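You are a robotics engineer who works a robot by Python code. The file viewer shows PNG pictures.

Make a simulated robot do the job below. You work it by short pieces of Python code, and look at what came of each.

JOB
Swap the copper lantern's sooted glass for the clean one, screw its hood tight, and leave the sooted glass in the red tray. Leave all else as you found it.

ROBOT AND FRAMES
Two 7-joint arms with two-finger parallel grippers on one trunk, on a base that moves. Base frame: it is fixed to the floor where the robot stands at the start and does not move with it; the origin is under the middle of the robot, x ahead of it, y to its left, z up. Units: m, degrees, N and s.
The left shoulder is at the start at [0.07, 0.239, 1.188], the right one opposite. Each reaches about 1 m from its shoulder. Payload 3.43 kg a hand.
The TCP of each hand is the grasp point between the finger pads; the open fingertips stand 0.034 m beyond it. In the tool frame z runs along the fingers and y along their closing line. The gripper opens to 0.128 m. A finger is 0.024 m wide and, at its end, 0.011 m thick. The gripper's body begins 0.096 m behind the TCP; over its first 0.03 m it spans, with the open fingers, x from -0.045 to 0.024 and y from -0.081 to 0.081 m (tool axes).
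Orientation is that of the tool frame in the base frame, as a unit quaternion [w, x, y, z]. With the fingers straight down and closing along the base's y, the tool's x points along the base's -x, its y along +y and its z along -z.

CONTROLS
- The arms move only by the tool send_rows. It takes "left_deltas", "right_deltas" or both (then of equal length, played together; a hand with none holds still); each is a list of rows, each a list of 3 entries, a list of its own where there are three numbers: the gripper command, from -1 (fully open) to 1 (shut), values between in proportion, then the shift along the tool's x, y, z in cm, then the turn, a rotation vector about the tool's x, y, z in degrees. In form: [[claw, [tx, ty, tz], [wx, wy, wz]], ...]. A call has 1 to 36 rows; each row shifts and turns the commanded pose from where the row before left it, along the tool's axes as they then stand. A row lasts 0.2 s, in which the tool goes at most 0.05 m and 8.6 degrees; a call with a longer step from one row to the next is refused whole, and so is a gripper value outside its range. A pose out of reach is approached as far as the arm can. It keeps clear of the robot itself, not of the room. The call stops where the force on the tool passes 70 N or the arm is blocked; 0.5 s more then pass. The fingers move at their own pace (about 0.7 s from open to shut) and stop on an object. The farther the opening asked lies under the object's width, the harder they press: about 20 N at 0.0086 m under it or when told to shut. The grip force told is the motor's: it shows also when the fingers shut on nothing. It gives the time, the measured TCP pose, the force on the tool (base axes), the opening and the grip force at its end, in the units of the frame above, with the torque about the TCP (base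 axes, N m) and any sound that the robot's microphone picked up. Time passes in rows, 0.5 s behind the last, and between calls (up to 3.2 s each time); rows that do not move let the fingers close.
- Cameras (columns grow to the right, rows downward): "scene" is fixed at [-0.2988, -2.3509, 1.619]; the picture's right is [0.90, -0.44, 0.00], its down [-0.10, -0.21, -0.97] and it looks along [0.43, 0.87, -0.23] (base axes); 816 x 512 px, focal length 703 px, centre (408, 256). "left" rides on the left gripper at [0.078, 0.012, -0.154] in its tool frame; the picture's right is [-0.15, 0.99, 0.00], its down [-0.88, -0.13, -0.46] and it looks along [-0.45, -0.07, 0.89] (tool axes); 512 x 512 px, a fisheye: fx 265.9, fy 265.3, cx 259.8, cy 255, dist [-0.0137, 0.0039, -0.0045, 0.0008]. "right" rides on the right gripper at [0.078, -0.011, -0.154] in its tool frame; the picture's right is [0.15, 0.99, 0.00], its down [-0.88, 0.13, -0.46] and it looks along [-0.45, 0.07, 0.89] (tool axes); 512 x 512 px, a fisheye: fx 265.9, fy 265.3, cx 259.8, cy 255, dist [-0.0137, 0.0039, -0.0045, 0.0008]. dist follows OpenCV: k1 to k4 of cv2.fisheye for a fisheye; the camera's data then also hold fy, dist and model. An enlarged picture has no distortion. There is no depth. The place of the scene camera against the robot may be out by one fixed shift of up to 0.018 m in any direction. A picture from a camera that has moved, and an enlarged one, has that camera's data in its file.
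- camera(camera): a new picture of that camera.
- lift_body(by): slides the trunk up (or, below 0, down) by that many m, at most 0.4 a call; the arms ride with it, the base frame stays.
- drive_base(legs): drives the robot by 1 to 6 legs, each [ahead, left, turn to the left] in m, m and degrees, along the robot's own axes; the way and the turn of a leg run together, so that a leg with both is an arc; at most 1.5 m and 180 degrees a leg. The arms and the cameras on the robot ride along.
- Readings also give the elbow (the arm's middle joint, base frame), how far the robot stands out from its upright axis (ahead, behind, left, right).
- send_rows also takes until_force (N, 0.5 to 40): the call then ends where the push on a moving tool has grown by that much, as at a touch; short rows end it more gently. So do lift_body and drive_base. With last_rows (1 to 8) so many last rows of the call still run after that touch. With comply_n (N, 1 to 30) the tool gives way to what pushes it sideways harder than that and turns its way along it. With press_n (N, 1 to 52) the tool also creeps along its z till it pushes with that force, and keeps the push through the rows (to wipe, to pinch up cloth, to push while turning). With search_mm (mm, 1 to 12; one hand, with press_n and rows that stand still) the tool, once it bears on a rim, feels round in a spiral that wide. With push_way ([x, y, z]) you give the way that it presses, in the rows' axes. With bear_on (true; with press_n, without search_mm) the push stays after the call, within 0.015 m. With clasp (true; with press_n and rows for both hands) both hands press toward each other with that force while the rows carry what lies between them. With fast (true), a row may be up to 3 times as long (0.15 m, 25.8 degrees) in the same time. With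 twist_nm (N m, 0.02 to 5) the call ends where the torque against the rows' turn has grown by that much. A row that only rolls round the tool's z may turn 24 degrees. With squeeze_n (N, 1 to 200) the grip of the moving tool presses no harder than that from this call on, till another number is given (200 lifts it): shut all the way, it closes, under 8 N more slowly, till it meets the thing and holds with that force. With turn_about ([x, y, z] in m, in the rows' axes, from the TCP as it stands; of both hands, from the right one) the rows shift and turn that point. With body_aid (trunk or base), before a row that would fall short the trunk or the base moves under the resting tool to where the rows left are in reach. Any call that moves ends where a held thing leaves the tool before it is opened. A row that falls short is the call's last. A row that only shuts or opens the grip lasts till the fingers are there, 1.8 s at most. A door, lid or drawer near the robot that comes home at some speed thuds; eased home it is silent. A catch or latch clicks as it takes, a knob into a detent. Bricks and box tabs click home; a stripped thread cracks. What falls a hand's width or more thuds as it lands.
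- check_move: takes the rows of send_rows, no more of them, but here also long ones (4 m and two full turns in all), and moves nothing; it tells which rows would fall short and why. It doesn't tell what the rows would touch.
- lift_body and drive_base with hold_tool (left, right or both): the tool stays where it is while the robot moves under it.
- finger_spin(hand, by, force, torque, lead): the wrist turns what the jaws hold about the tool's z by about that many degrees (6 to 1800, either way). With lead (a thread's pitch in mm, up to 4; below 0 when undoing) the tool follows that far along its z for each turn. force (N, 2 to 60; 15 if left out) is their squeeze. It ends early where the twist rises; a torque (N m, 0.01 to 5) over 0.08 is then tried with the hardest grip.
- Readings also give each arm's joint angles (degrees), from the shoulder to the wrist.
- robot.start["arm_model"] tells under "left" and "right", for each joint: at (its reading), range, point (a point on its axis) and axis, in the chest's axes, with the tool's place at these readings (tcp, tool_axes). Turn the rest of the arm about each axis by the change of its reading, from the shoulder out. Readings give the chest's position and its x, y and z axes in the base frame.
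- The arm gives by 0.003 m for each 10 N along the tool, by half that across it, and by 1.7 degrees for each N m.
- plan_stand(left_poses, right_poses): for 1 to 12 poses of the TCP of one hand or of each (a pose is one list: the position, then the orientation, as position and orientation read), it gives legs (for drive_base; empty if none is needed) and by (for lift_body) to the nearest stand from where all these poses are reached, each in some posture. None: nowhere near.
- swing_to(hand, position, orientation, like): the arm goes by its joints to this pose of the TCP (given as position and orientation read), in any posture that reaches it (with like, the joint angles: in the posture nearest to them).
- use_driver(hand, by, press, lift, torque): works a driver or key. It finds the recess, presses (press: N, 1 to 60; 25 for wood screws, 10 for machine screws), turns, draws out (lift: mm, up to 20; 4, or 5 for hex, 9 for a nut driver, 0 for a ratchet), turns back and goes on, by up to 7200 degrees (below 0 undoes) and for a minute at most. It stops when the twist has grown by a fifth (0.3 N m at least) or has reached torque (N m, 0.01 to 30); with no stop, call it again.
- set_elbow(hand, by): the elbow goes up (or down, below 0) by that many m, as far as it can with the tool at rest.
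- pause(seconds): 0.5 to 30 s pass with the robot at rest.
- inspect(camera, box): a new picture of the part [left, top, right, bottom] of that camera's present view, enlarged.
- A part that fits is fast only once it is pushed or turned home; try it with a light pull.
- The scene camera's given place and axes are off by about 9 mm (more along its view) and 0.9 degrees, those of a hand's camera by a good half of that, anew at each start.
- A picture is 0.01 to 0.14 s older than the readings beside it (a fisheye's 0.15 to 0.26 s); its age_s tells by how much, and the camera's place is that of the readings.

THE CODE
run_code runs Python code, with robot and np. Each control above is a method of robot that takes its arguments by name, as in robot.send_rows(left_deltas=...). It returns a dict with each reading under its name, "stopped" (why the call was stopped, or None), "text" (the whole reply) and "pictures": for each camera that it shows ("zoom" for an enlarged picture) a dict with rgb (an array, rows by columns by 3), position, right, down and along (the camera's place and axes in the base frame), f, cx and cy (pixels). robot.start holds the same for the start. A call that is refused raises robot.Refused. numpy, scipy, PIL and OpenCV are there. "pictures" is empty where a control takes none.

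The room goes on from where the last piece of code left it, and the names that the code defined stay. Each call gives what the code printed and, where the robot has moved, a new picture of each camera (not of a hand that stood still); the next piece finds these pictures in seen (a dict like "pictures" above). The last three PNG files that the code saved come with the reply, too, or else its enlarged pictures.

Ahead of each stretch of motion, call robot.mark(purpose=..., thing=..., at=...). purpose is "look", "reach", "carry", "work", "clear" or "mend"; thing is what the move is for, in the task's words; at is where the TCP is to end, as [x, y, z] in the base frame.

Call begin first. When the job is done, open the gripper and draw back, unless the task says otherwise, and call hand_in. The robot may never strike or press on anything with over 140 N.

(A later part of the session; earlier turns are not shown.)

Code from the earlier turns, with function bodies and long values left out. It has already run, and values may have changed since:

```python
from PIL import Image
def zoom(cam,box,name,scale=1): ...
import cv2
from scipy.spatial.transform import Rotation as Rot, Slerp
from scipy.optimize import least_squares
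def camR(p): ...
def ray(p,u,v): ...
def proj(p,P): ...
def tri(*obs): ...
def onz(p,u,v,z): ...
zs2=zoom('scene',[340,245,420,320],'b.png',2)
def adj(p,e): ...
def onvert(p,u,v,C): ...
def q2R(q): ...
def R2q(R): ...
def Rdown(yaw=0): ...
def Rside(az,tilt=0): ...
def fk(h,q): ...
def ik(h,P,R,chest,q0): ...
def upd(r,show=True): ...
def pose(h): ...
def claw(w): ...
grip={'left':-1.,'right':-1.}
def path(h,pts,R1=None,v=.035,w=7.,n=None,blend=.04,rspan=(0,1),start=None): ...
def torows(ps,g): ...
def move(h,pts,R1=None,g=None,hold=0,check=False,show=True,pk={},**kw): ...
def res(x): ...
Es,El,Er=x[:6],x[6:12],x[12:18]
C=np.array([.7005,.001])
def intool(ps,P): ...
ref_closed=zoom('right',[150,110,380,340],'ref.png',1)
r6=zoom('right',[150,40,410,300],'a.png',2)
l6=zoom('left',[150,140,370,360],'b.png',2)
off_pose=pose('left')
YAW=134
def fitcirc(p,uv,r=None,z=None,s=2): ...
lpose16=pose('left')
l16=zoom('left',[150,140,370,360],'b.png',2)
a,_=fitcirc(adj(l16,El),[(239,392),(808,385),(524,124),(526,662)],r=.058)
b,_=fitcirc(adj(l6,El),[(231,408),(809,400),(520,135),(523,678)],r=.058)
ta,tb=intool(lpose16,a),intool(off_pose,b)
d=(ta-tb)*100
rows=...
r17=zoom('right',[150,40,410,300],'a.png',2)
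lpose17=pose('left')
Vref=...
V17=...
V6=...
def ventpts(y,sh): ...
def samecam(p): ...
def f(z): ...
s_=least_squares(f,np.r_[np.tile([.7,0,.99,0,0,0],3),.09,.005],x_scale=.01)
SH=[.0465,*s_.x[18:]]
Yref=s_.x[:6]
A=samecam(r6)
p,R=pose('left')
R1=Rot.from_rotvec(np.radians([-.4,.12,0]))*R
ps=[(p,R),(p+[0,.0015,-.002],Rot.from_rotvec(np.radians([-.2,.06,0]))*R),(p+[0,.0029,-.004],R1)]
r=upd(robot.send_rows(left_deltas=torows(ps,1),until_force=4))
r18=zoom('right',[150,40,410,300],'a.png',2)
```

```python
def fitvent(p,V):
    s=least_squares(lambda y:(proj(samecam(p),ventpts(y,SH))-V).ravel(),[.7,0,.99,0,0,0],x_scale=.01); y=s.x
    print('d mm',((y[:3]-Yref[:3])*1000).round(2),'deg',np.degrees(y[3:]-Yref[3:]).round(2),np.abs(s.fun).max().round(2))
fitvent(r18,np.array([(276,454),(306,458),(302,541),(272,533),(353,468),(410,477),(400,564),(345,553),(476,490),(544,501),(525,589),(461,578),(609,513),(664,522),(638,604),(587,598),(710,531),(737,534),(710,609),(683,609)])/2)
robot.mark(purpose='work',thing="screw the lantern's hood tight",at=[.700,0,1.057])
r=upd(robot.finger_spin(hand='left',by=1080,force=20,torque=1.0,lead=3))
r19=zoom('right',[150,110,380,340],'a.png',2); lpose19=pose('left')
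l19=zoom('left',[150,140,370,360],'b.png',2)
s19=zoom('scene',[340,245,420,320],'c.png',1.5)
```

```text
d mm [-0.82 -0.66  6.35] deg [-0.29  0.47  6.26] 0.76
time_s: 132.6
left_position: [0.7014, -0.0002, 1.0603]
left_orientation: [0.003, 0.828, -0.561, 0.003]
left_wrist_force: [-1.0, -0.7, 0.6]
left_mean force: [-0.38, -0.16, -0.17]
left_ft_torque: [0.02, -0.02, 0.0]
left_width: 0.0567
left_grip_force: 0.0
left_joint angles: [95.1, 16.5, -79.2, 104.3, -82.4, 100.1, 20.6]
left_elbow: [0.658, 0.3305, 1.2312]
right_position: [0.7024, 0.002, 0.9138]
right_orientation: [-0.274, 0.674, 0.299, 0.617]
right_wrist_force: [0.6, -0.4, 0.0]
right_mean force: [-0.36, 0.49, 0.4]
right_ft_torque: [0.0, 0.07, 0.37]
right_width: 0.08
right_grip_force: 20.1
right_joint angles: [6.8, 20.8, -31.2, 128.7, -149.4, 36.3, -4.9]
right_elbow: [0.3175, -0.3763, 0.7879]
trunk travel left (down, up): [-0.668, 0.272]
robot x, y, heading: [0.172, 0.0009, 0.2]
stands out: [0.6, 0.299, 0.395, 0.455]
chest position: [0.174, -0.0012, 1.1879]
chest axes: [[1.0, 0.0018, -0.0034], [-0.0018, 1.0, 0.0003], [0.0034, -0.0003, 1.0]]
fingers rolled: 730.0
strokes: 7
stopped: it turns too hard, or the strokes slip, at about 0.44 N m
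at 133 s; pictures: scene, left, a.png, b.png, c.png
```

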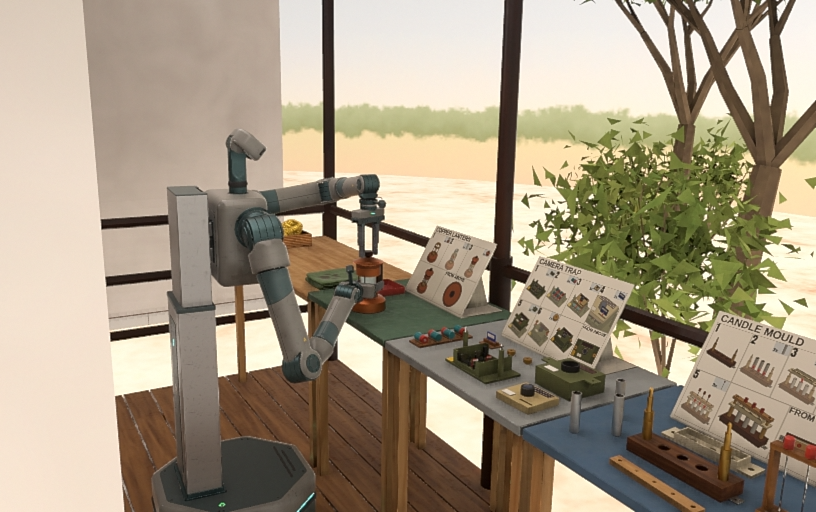

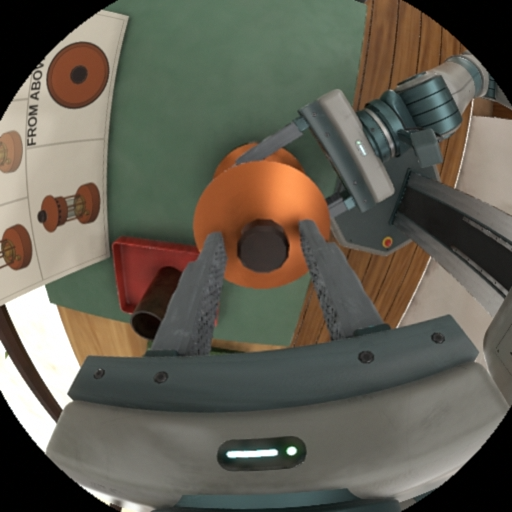

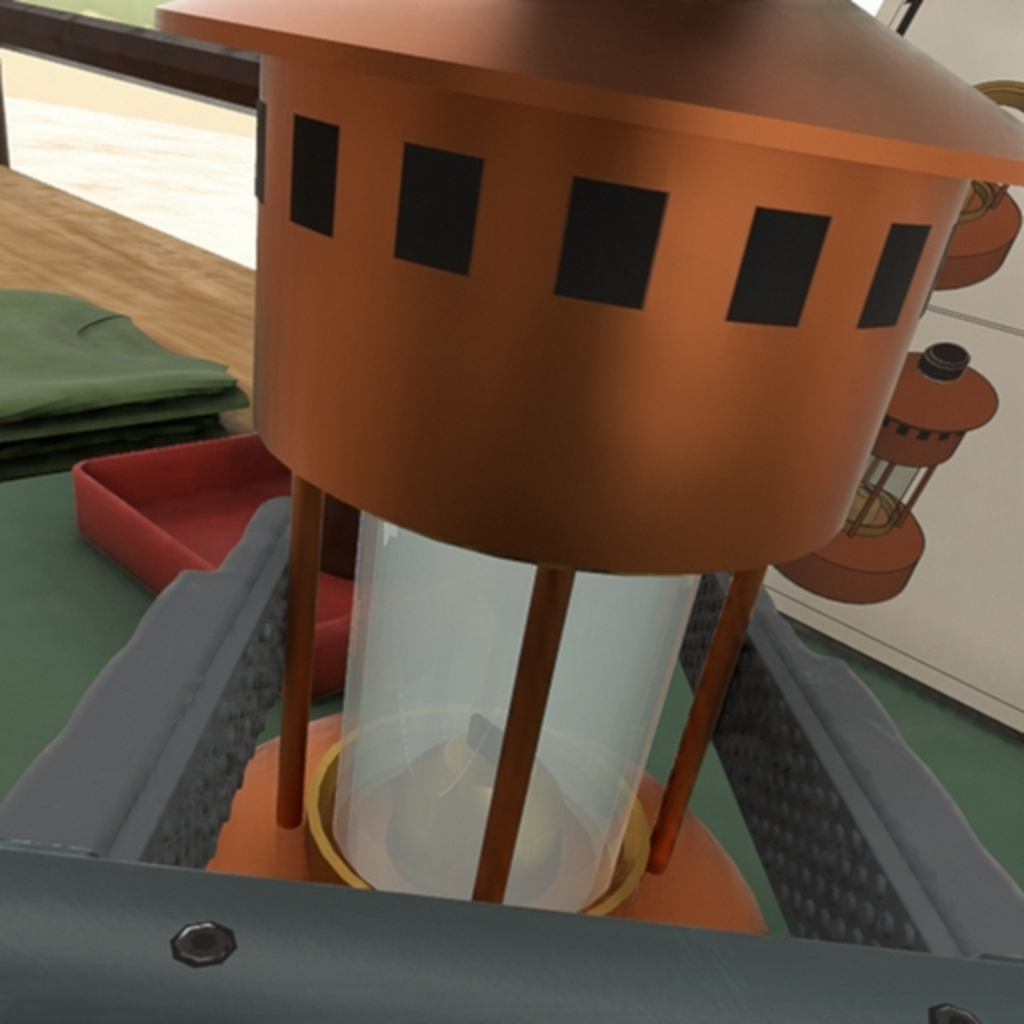

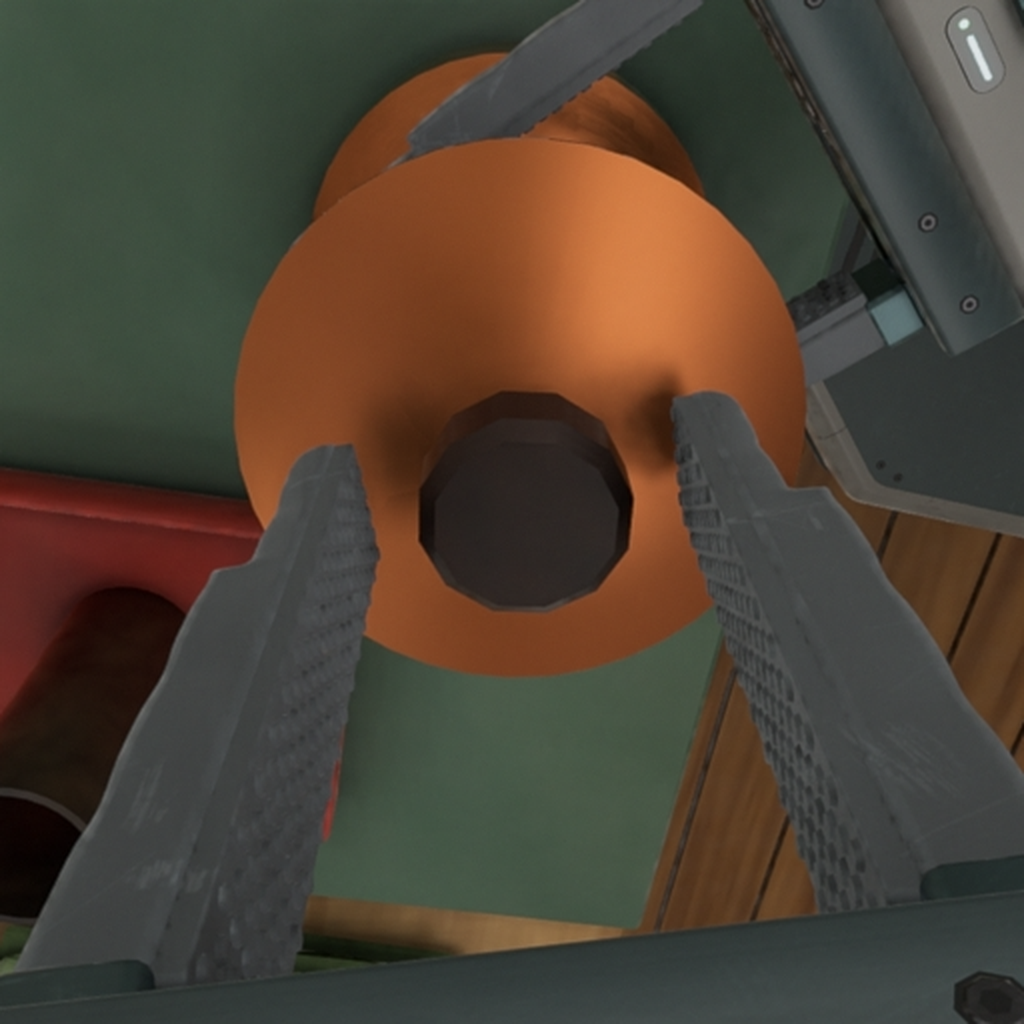

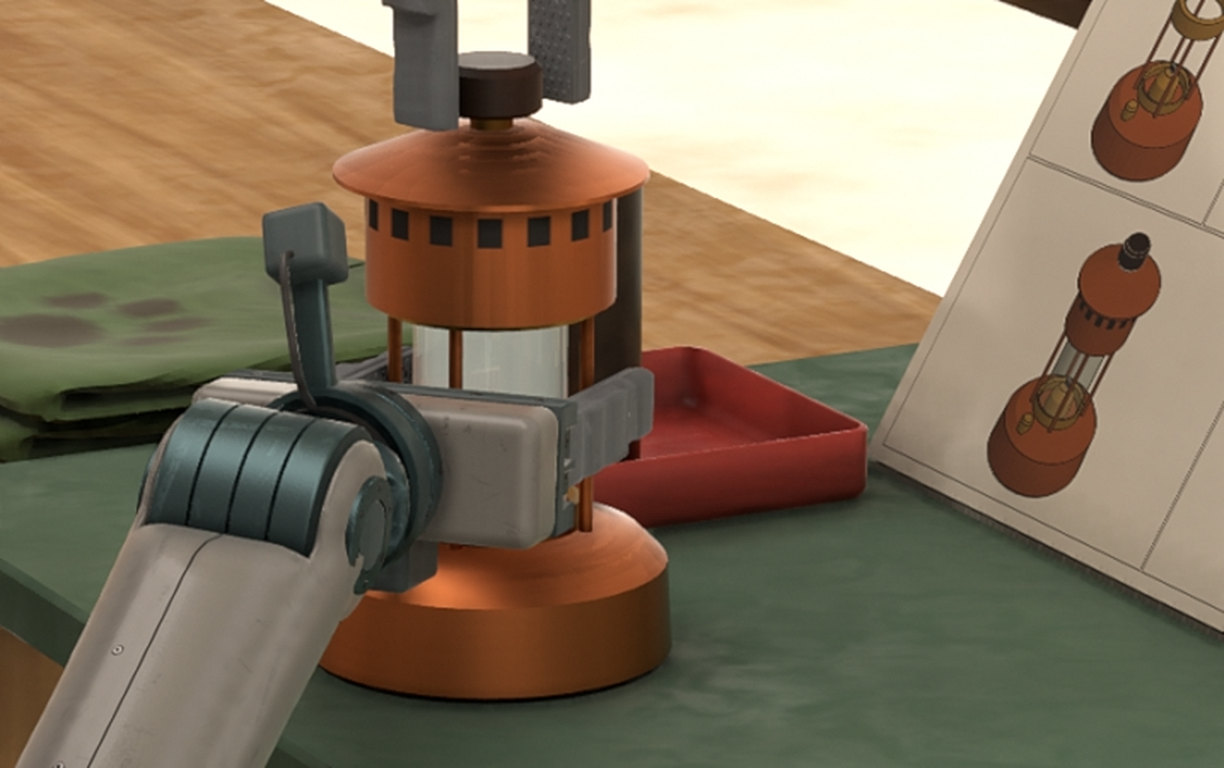

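```python
fitvent(r19,np.array([(295,115),(340,126),(333,238),(290,222),(405,142),(485,159),(468,276),(394,257),(573,177),(669,193),(643,310),(555,293),(756,207),(831,217),(797,327),(726,320),(891,224),(931,225),(895,325),(858,329)])/2)
a=cv2.resize(ref_closed['rgb'][240:305,150:380],None,fx=6,fy=6,interpolation=cv2.INTER_CUBIC)
b=cv2.resize(r19['rgb'][240:305,150:380],None,fx=6,fy=6,interpolation=cv2.INTER_CUBIC)
Image.fromarray(np.clip(np.vstack([a,b])*1.5,0,255).astype(np.uint8)).save('a.png')
```

```text
d mm [-0.82 -0.63  0.42] deg [0.12 0.03 7.36] 1.57
at 133 s; pictures: a.png
```

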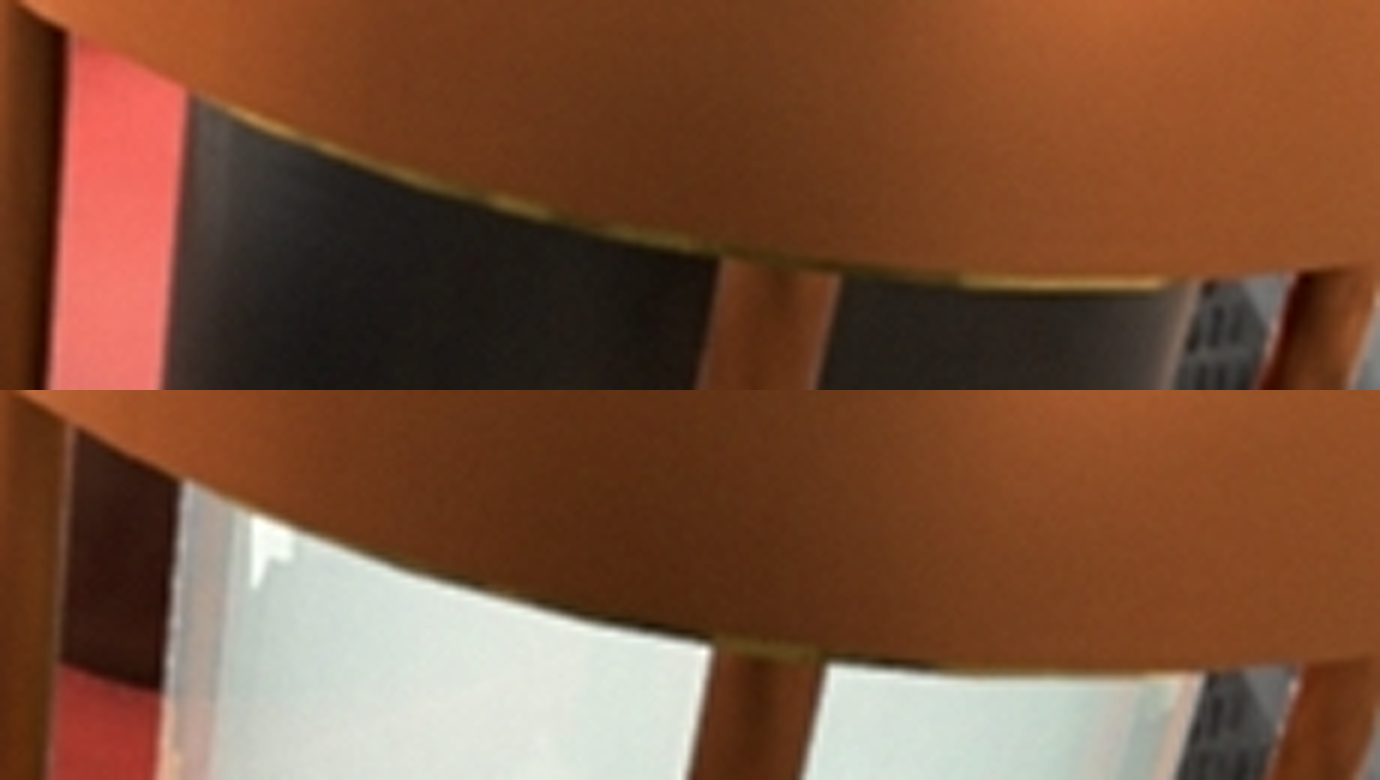

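```python
def edge_y(img,col,y0,y1,ch=None,wd=2):
    a=img[y0:y1,col-wd:col+wd+1].astype(float).mean(1)
    a=a.mean(1) if ch is None else ch(a)
    g=np.abs(np.diff(a)); i=g.argmax(); lo,hi=max(0,i-2),min(len(g),i+3); w_=g[lo:hi]**2
    return y0+.5+(np.arange(lo,hi)*w_).sum()/w_.sum()
for nm,p in (('before',zs2),('now',s19)):
    im=p['rgb']
    kt=np.mean([edge_y(im,c,28,38) for c in (320,328,336)])
    bb=np.mean([edge_y(im,c,458,467,ch=lambda a:a[:,0]) for c in (318,326,334)])
    sh=np.mean([edge_y(im,c,400,412,ch=lambda a:a[:,0]) for c in (318,326,334)])
    print(nm,round(kt,2),round(sh,2),round(bb,2),'knob-shoulder mm',round((sh-kt)*.565,2),'knob-foot mm',round((bb-kt)*.565,2))
for nm,p,c in (('before',ref_closed,280),('now',r19,279)):
    a=p['rgb'][276:290,c-3:c+4].astype(float).mean(1); print(nm,(a[:,1]/a[:,0]).round(2))
```

```text
before 33.44 405.6 464.87 knob-shoulder mm 210.27 knob-foot mm 243.76
now 33.62 405.73 465.01 knob-shoulder mm 210.24 knob-foot mm 243.74
before [0.53 0.53 0.53 0.54 0.55 0.58 0.63 0.65 0.61 0.55 0.52 0.5  0.51 0.51]
now [0.52 0.53 0.53 0.52 0.54 0.58 0.68 0.73 0.68 0.58 0.52 0.51 0.5  0.5 ]
at 133 s; pictures: none, as the robot has not moved
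```

```python
p,R=pose('left'); q,Q=pose('right')
qe=q+Q.apply([0,0,-.135])+[0,0,.015]
pl=path('left',[[p[0],p[1],1.125],[.655,.13,1.15]],None,n=12,blend=.03)
pr=path('right',[qe],None,n=9)
rl=torows(pl,np.interp(np.arange(12),[0,2,8],[claw(.057),claw(.065),-1]))
rr=[[claw(.09),[0,0,0],[0,0,0]],[-1,[0,0,0],[0,0,0]],[-1,[0,0,0],[0,0,0]]]+torows(pr,-1)
ck=robot.check_move(left_deltas=rl,right_deltas=rr)['text'];print(ck)
if 'every row' in ck:
    robot.mark(purpose='clear',thing="copper lantern",at=[.655,.13,1.15])
    r=upd(robot.send_rows(left_deltas=rl,right_deltas=rr))
    zoom('scene',[295,240,525,380],'a.png',2); zoom('right',[145,70,385,310],'b.png',2); s20=zoom('scene',[340,245,420,320],'c.png',1.5)
```

```text
every row is in reach
time_s: 135.7
left_position: [0.6536, 0.1317, 1.1486]
left_orientation: [0.004, 0.828, -0.561, 0.005]
left_wrist_force: [-0.5, 0.1, -0.4]
left_ft_torque: [0.0, -0.02, -0.03]
left_width: 0.1278
left_grip_force: 0.1
left_joint angles: [107.2, 34.6, -78.7, 115.9, -67.9, 101.4, 16.8]
left_elbow: [0.5929, 0.4563, 1.3043]
right_position: [0.6121, -0.0973, 0.9413]
right_orientation: [-0.274, 0.675, 0.3, 0.616]
right_wrist_force: [0.4, 0.4, 0.7]
right_ft_torque: [0.0, -0.04, 0.03]
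right_width: 0.1277
right_grip_force: 0.0
right_joint angles: [-7.3, 37.4, -21.1, 143.9, -143.7, 31.1, -1.2]
right_elbow: [0.2257, -0.4892, 0.8386]
left joints allow a turn about the tool's z of: [190.0, -190.0]
right joints allow a turn about the tool's z of: [210.0, -190.0]
trunk travel left (down, up): [-0.668, 0.272]
robot x, y, heading: [0.172, 0.0009, 0.2]
stands out: [0.564, 0.299, 0.53, 0.572]
chest position: [0.1716, -0.0007, 1.1883]
chest axes: [[1.0, 0.0017, -0.0027], [-0.0017, 1.0, 0.0002], [0.0027, -0.0002, 1.0]]
at 136 s; pictures: scene, right, left, a.png, b.png, c.png
```

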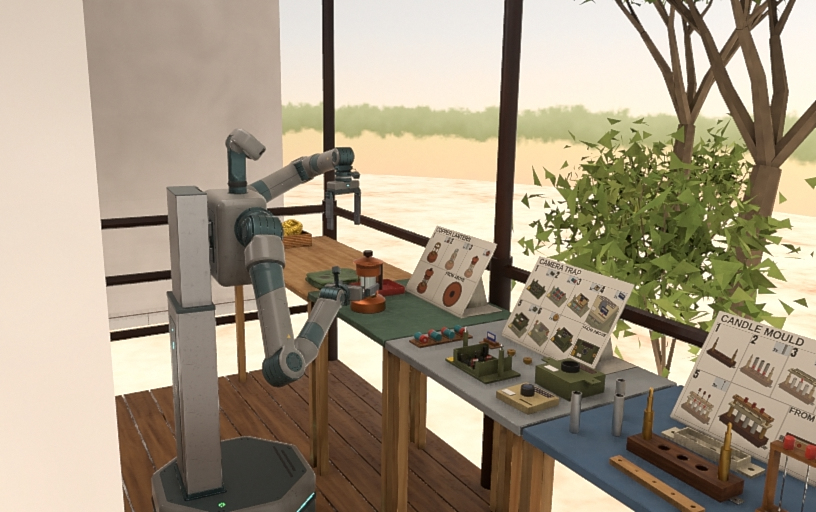

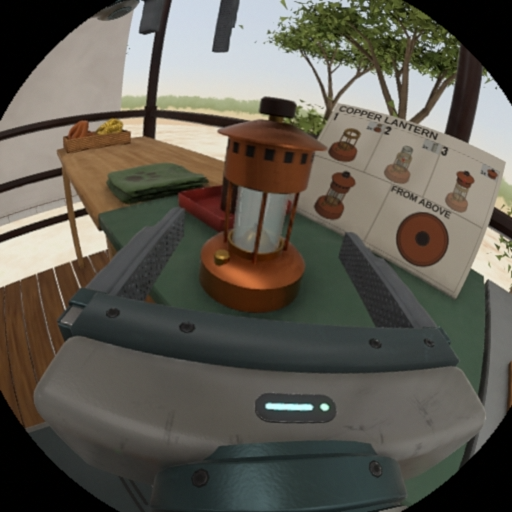

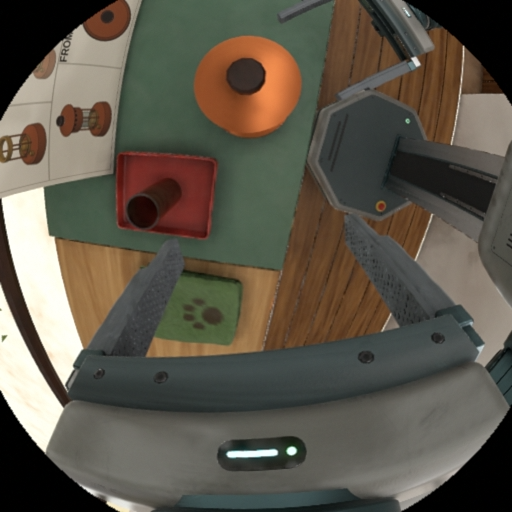

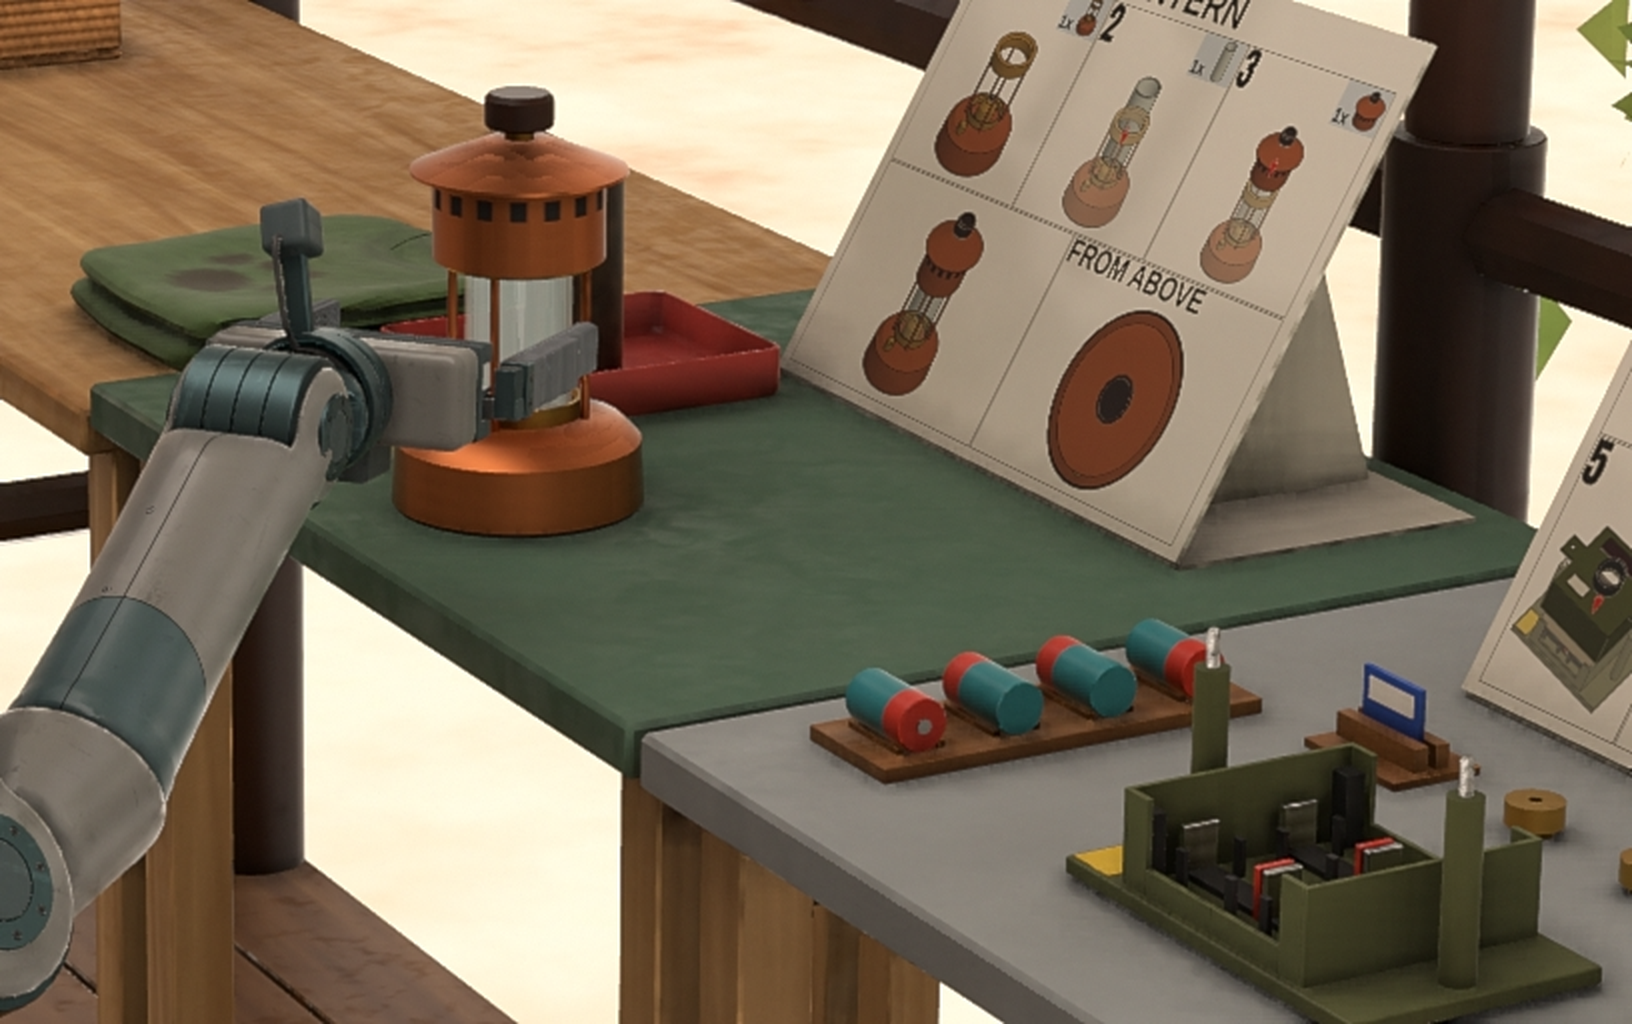

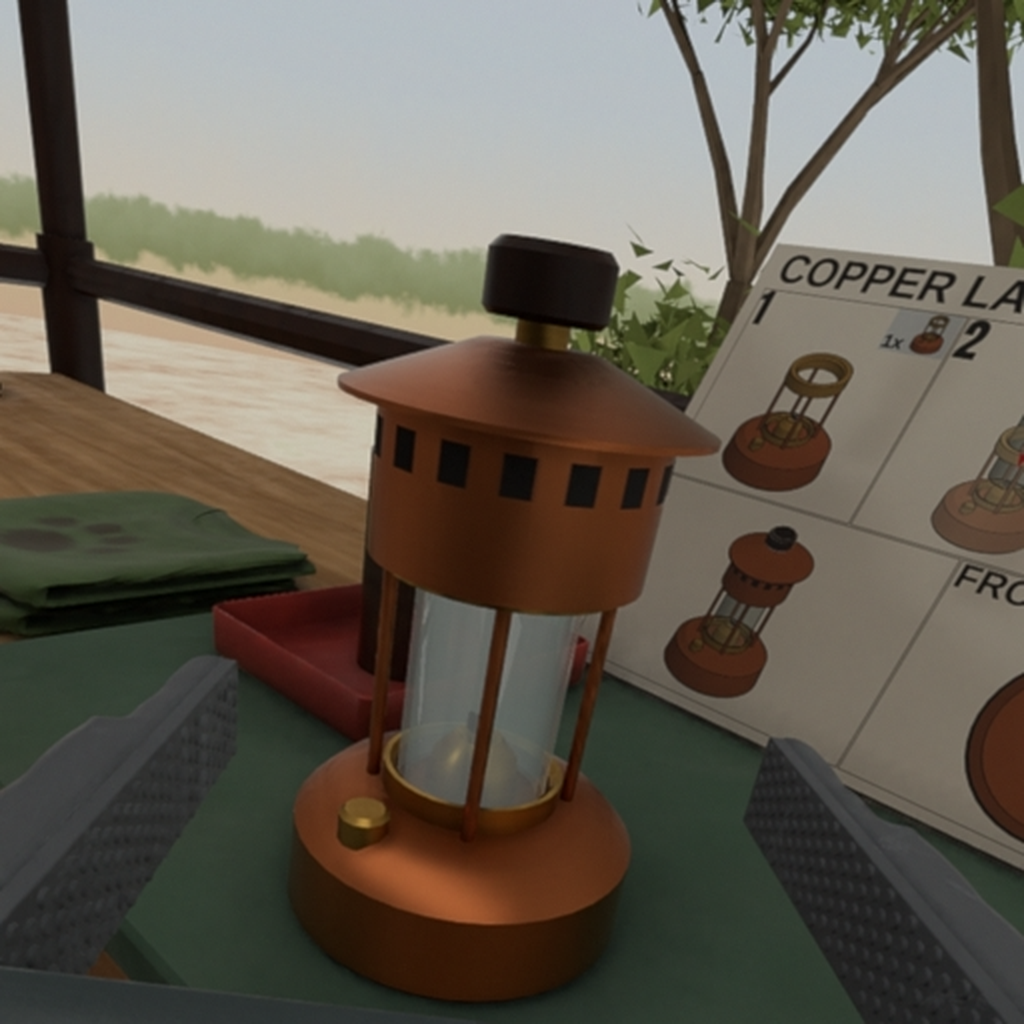

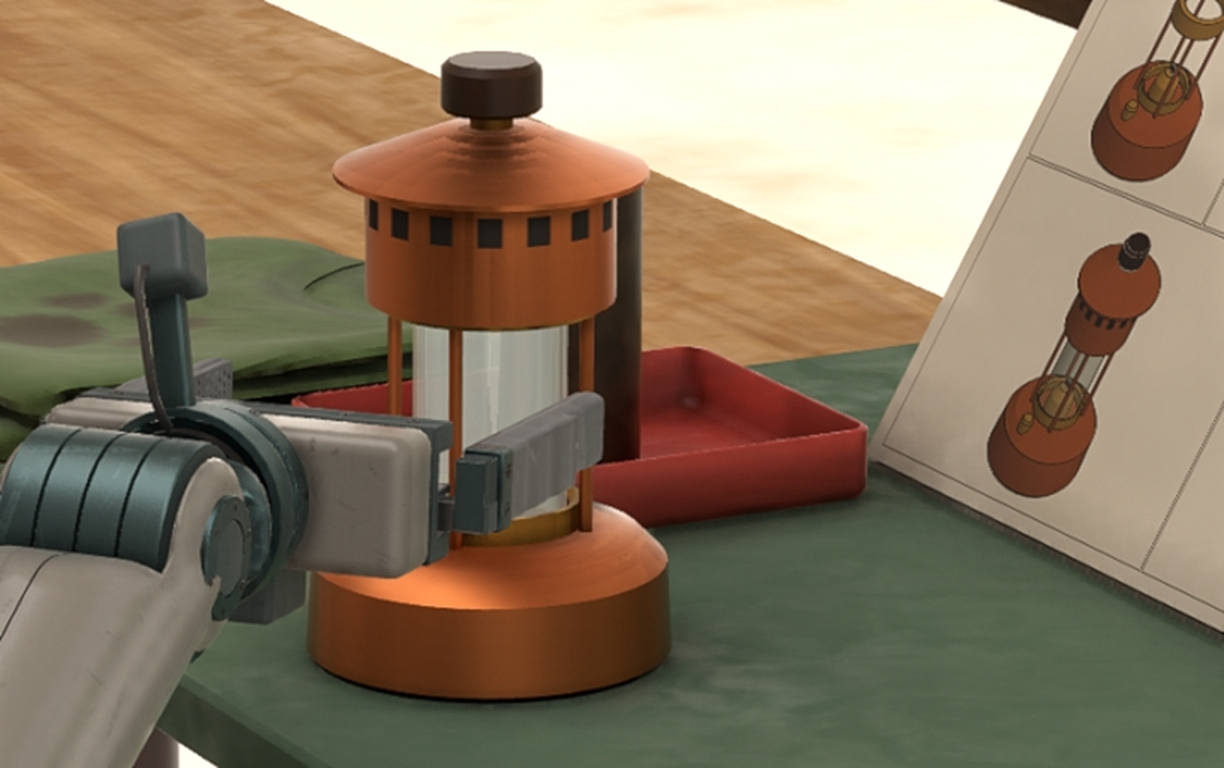

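Request:
hand_in()

```text
Handed in.
```

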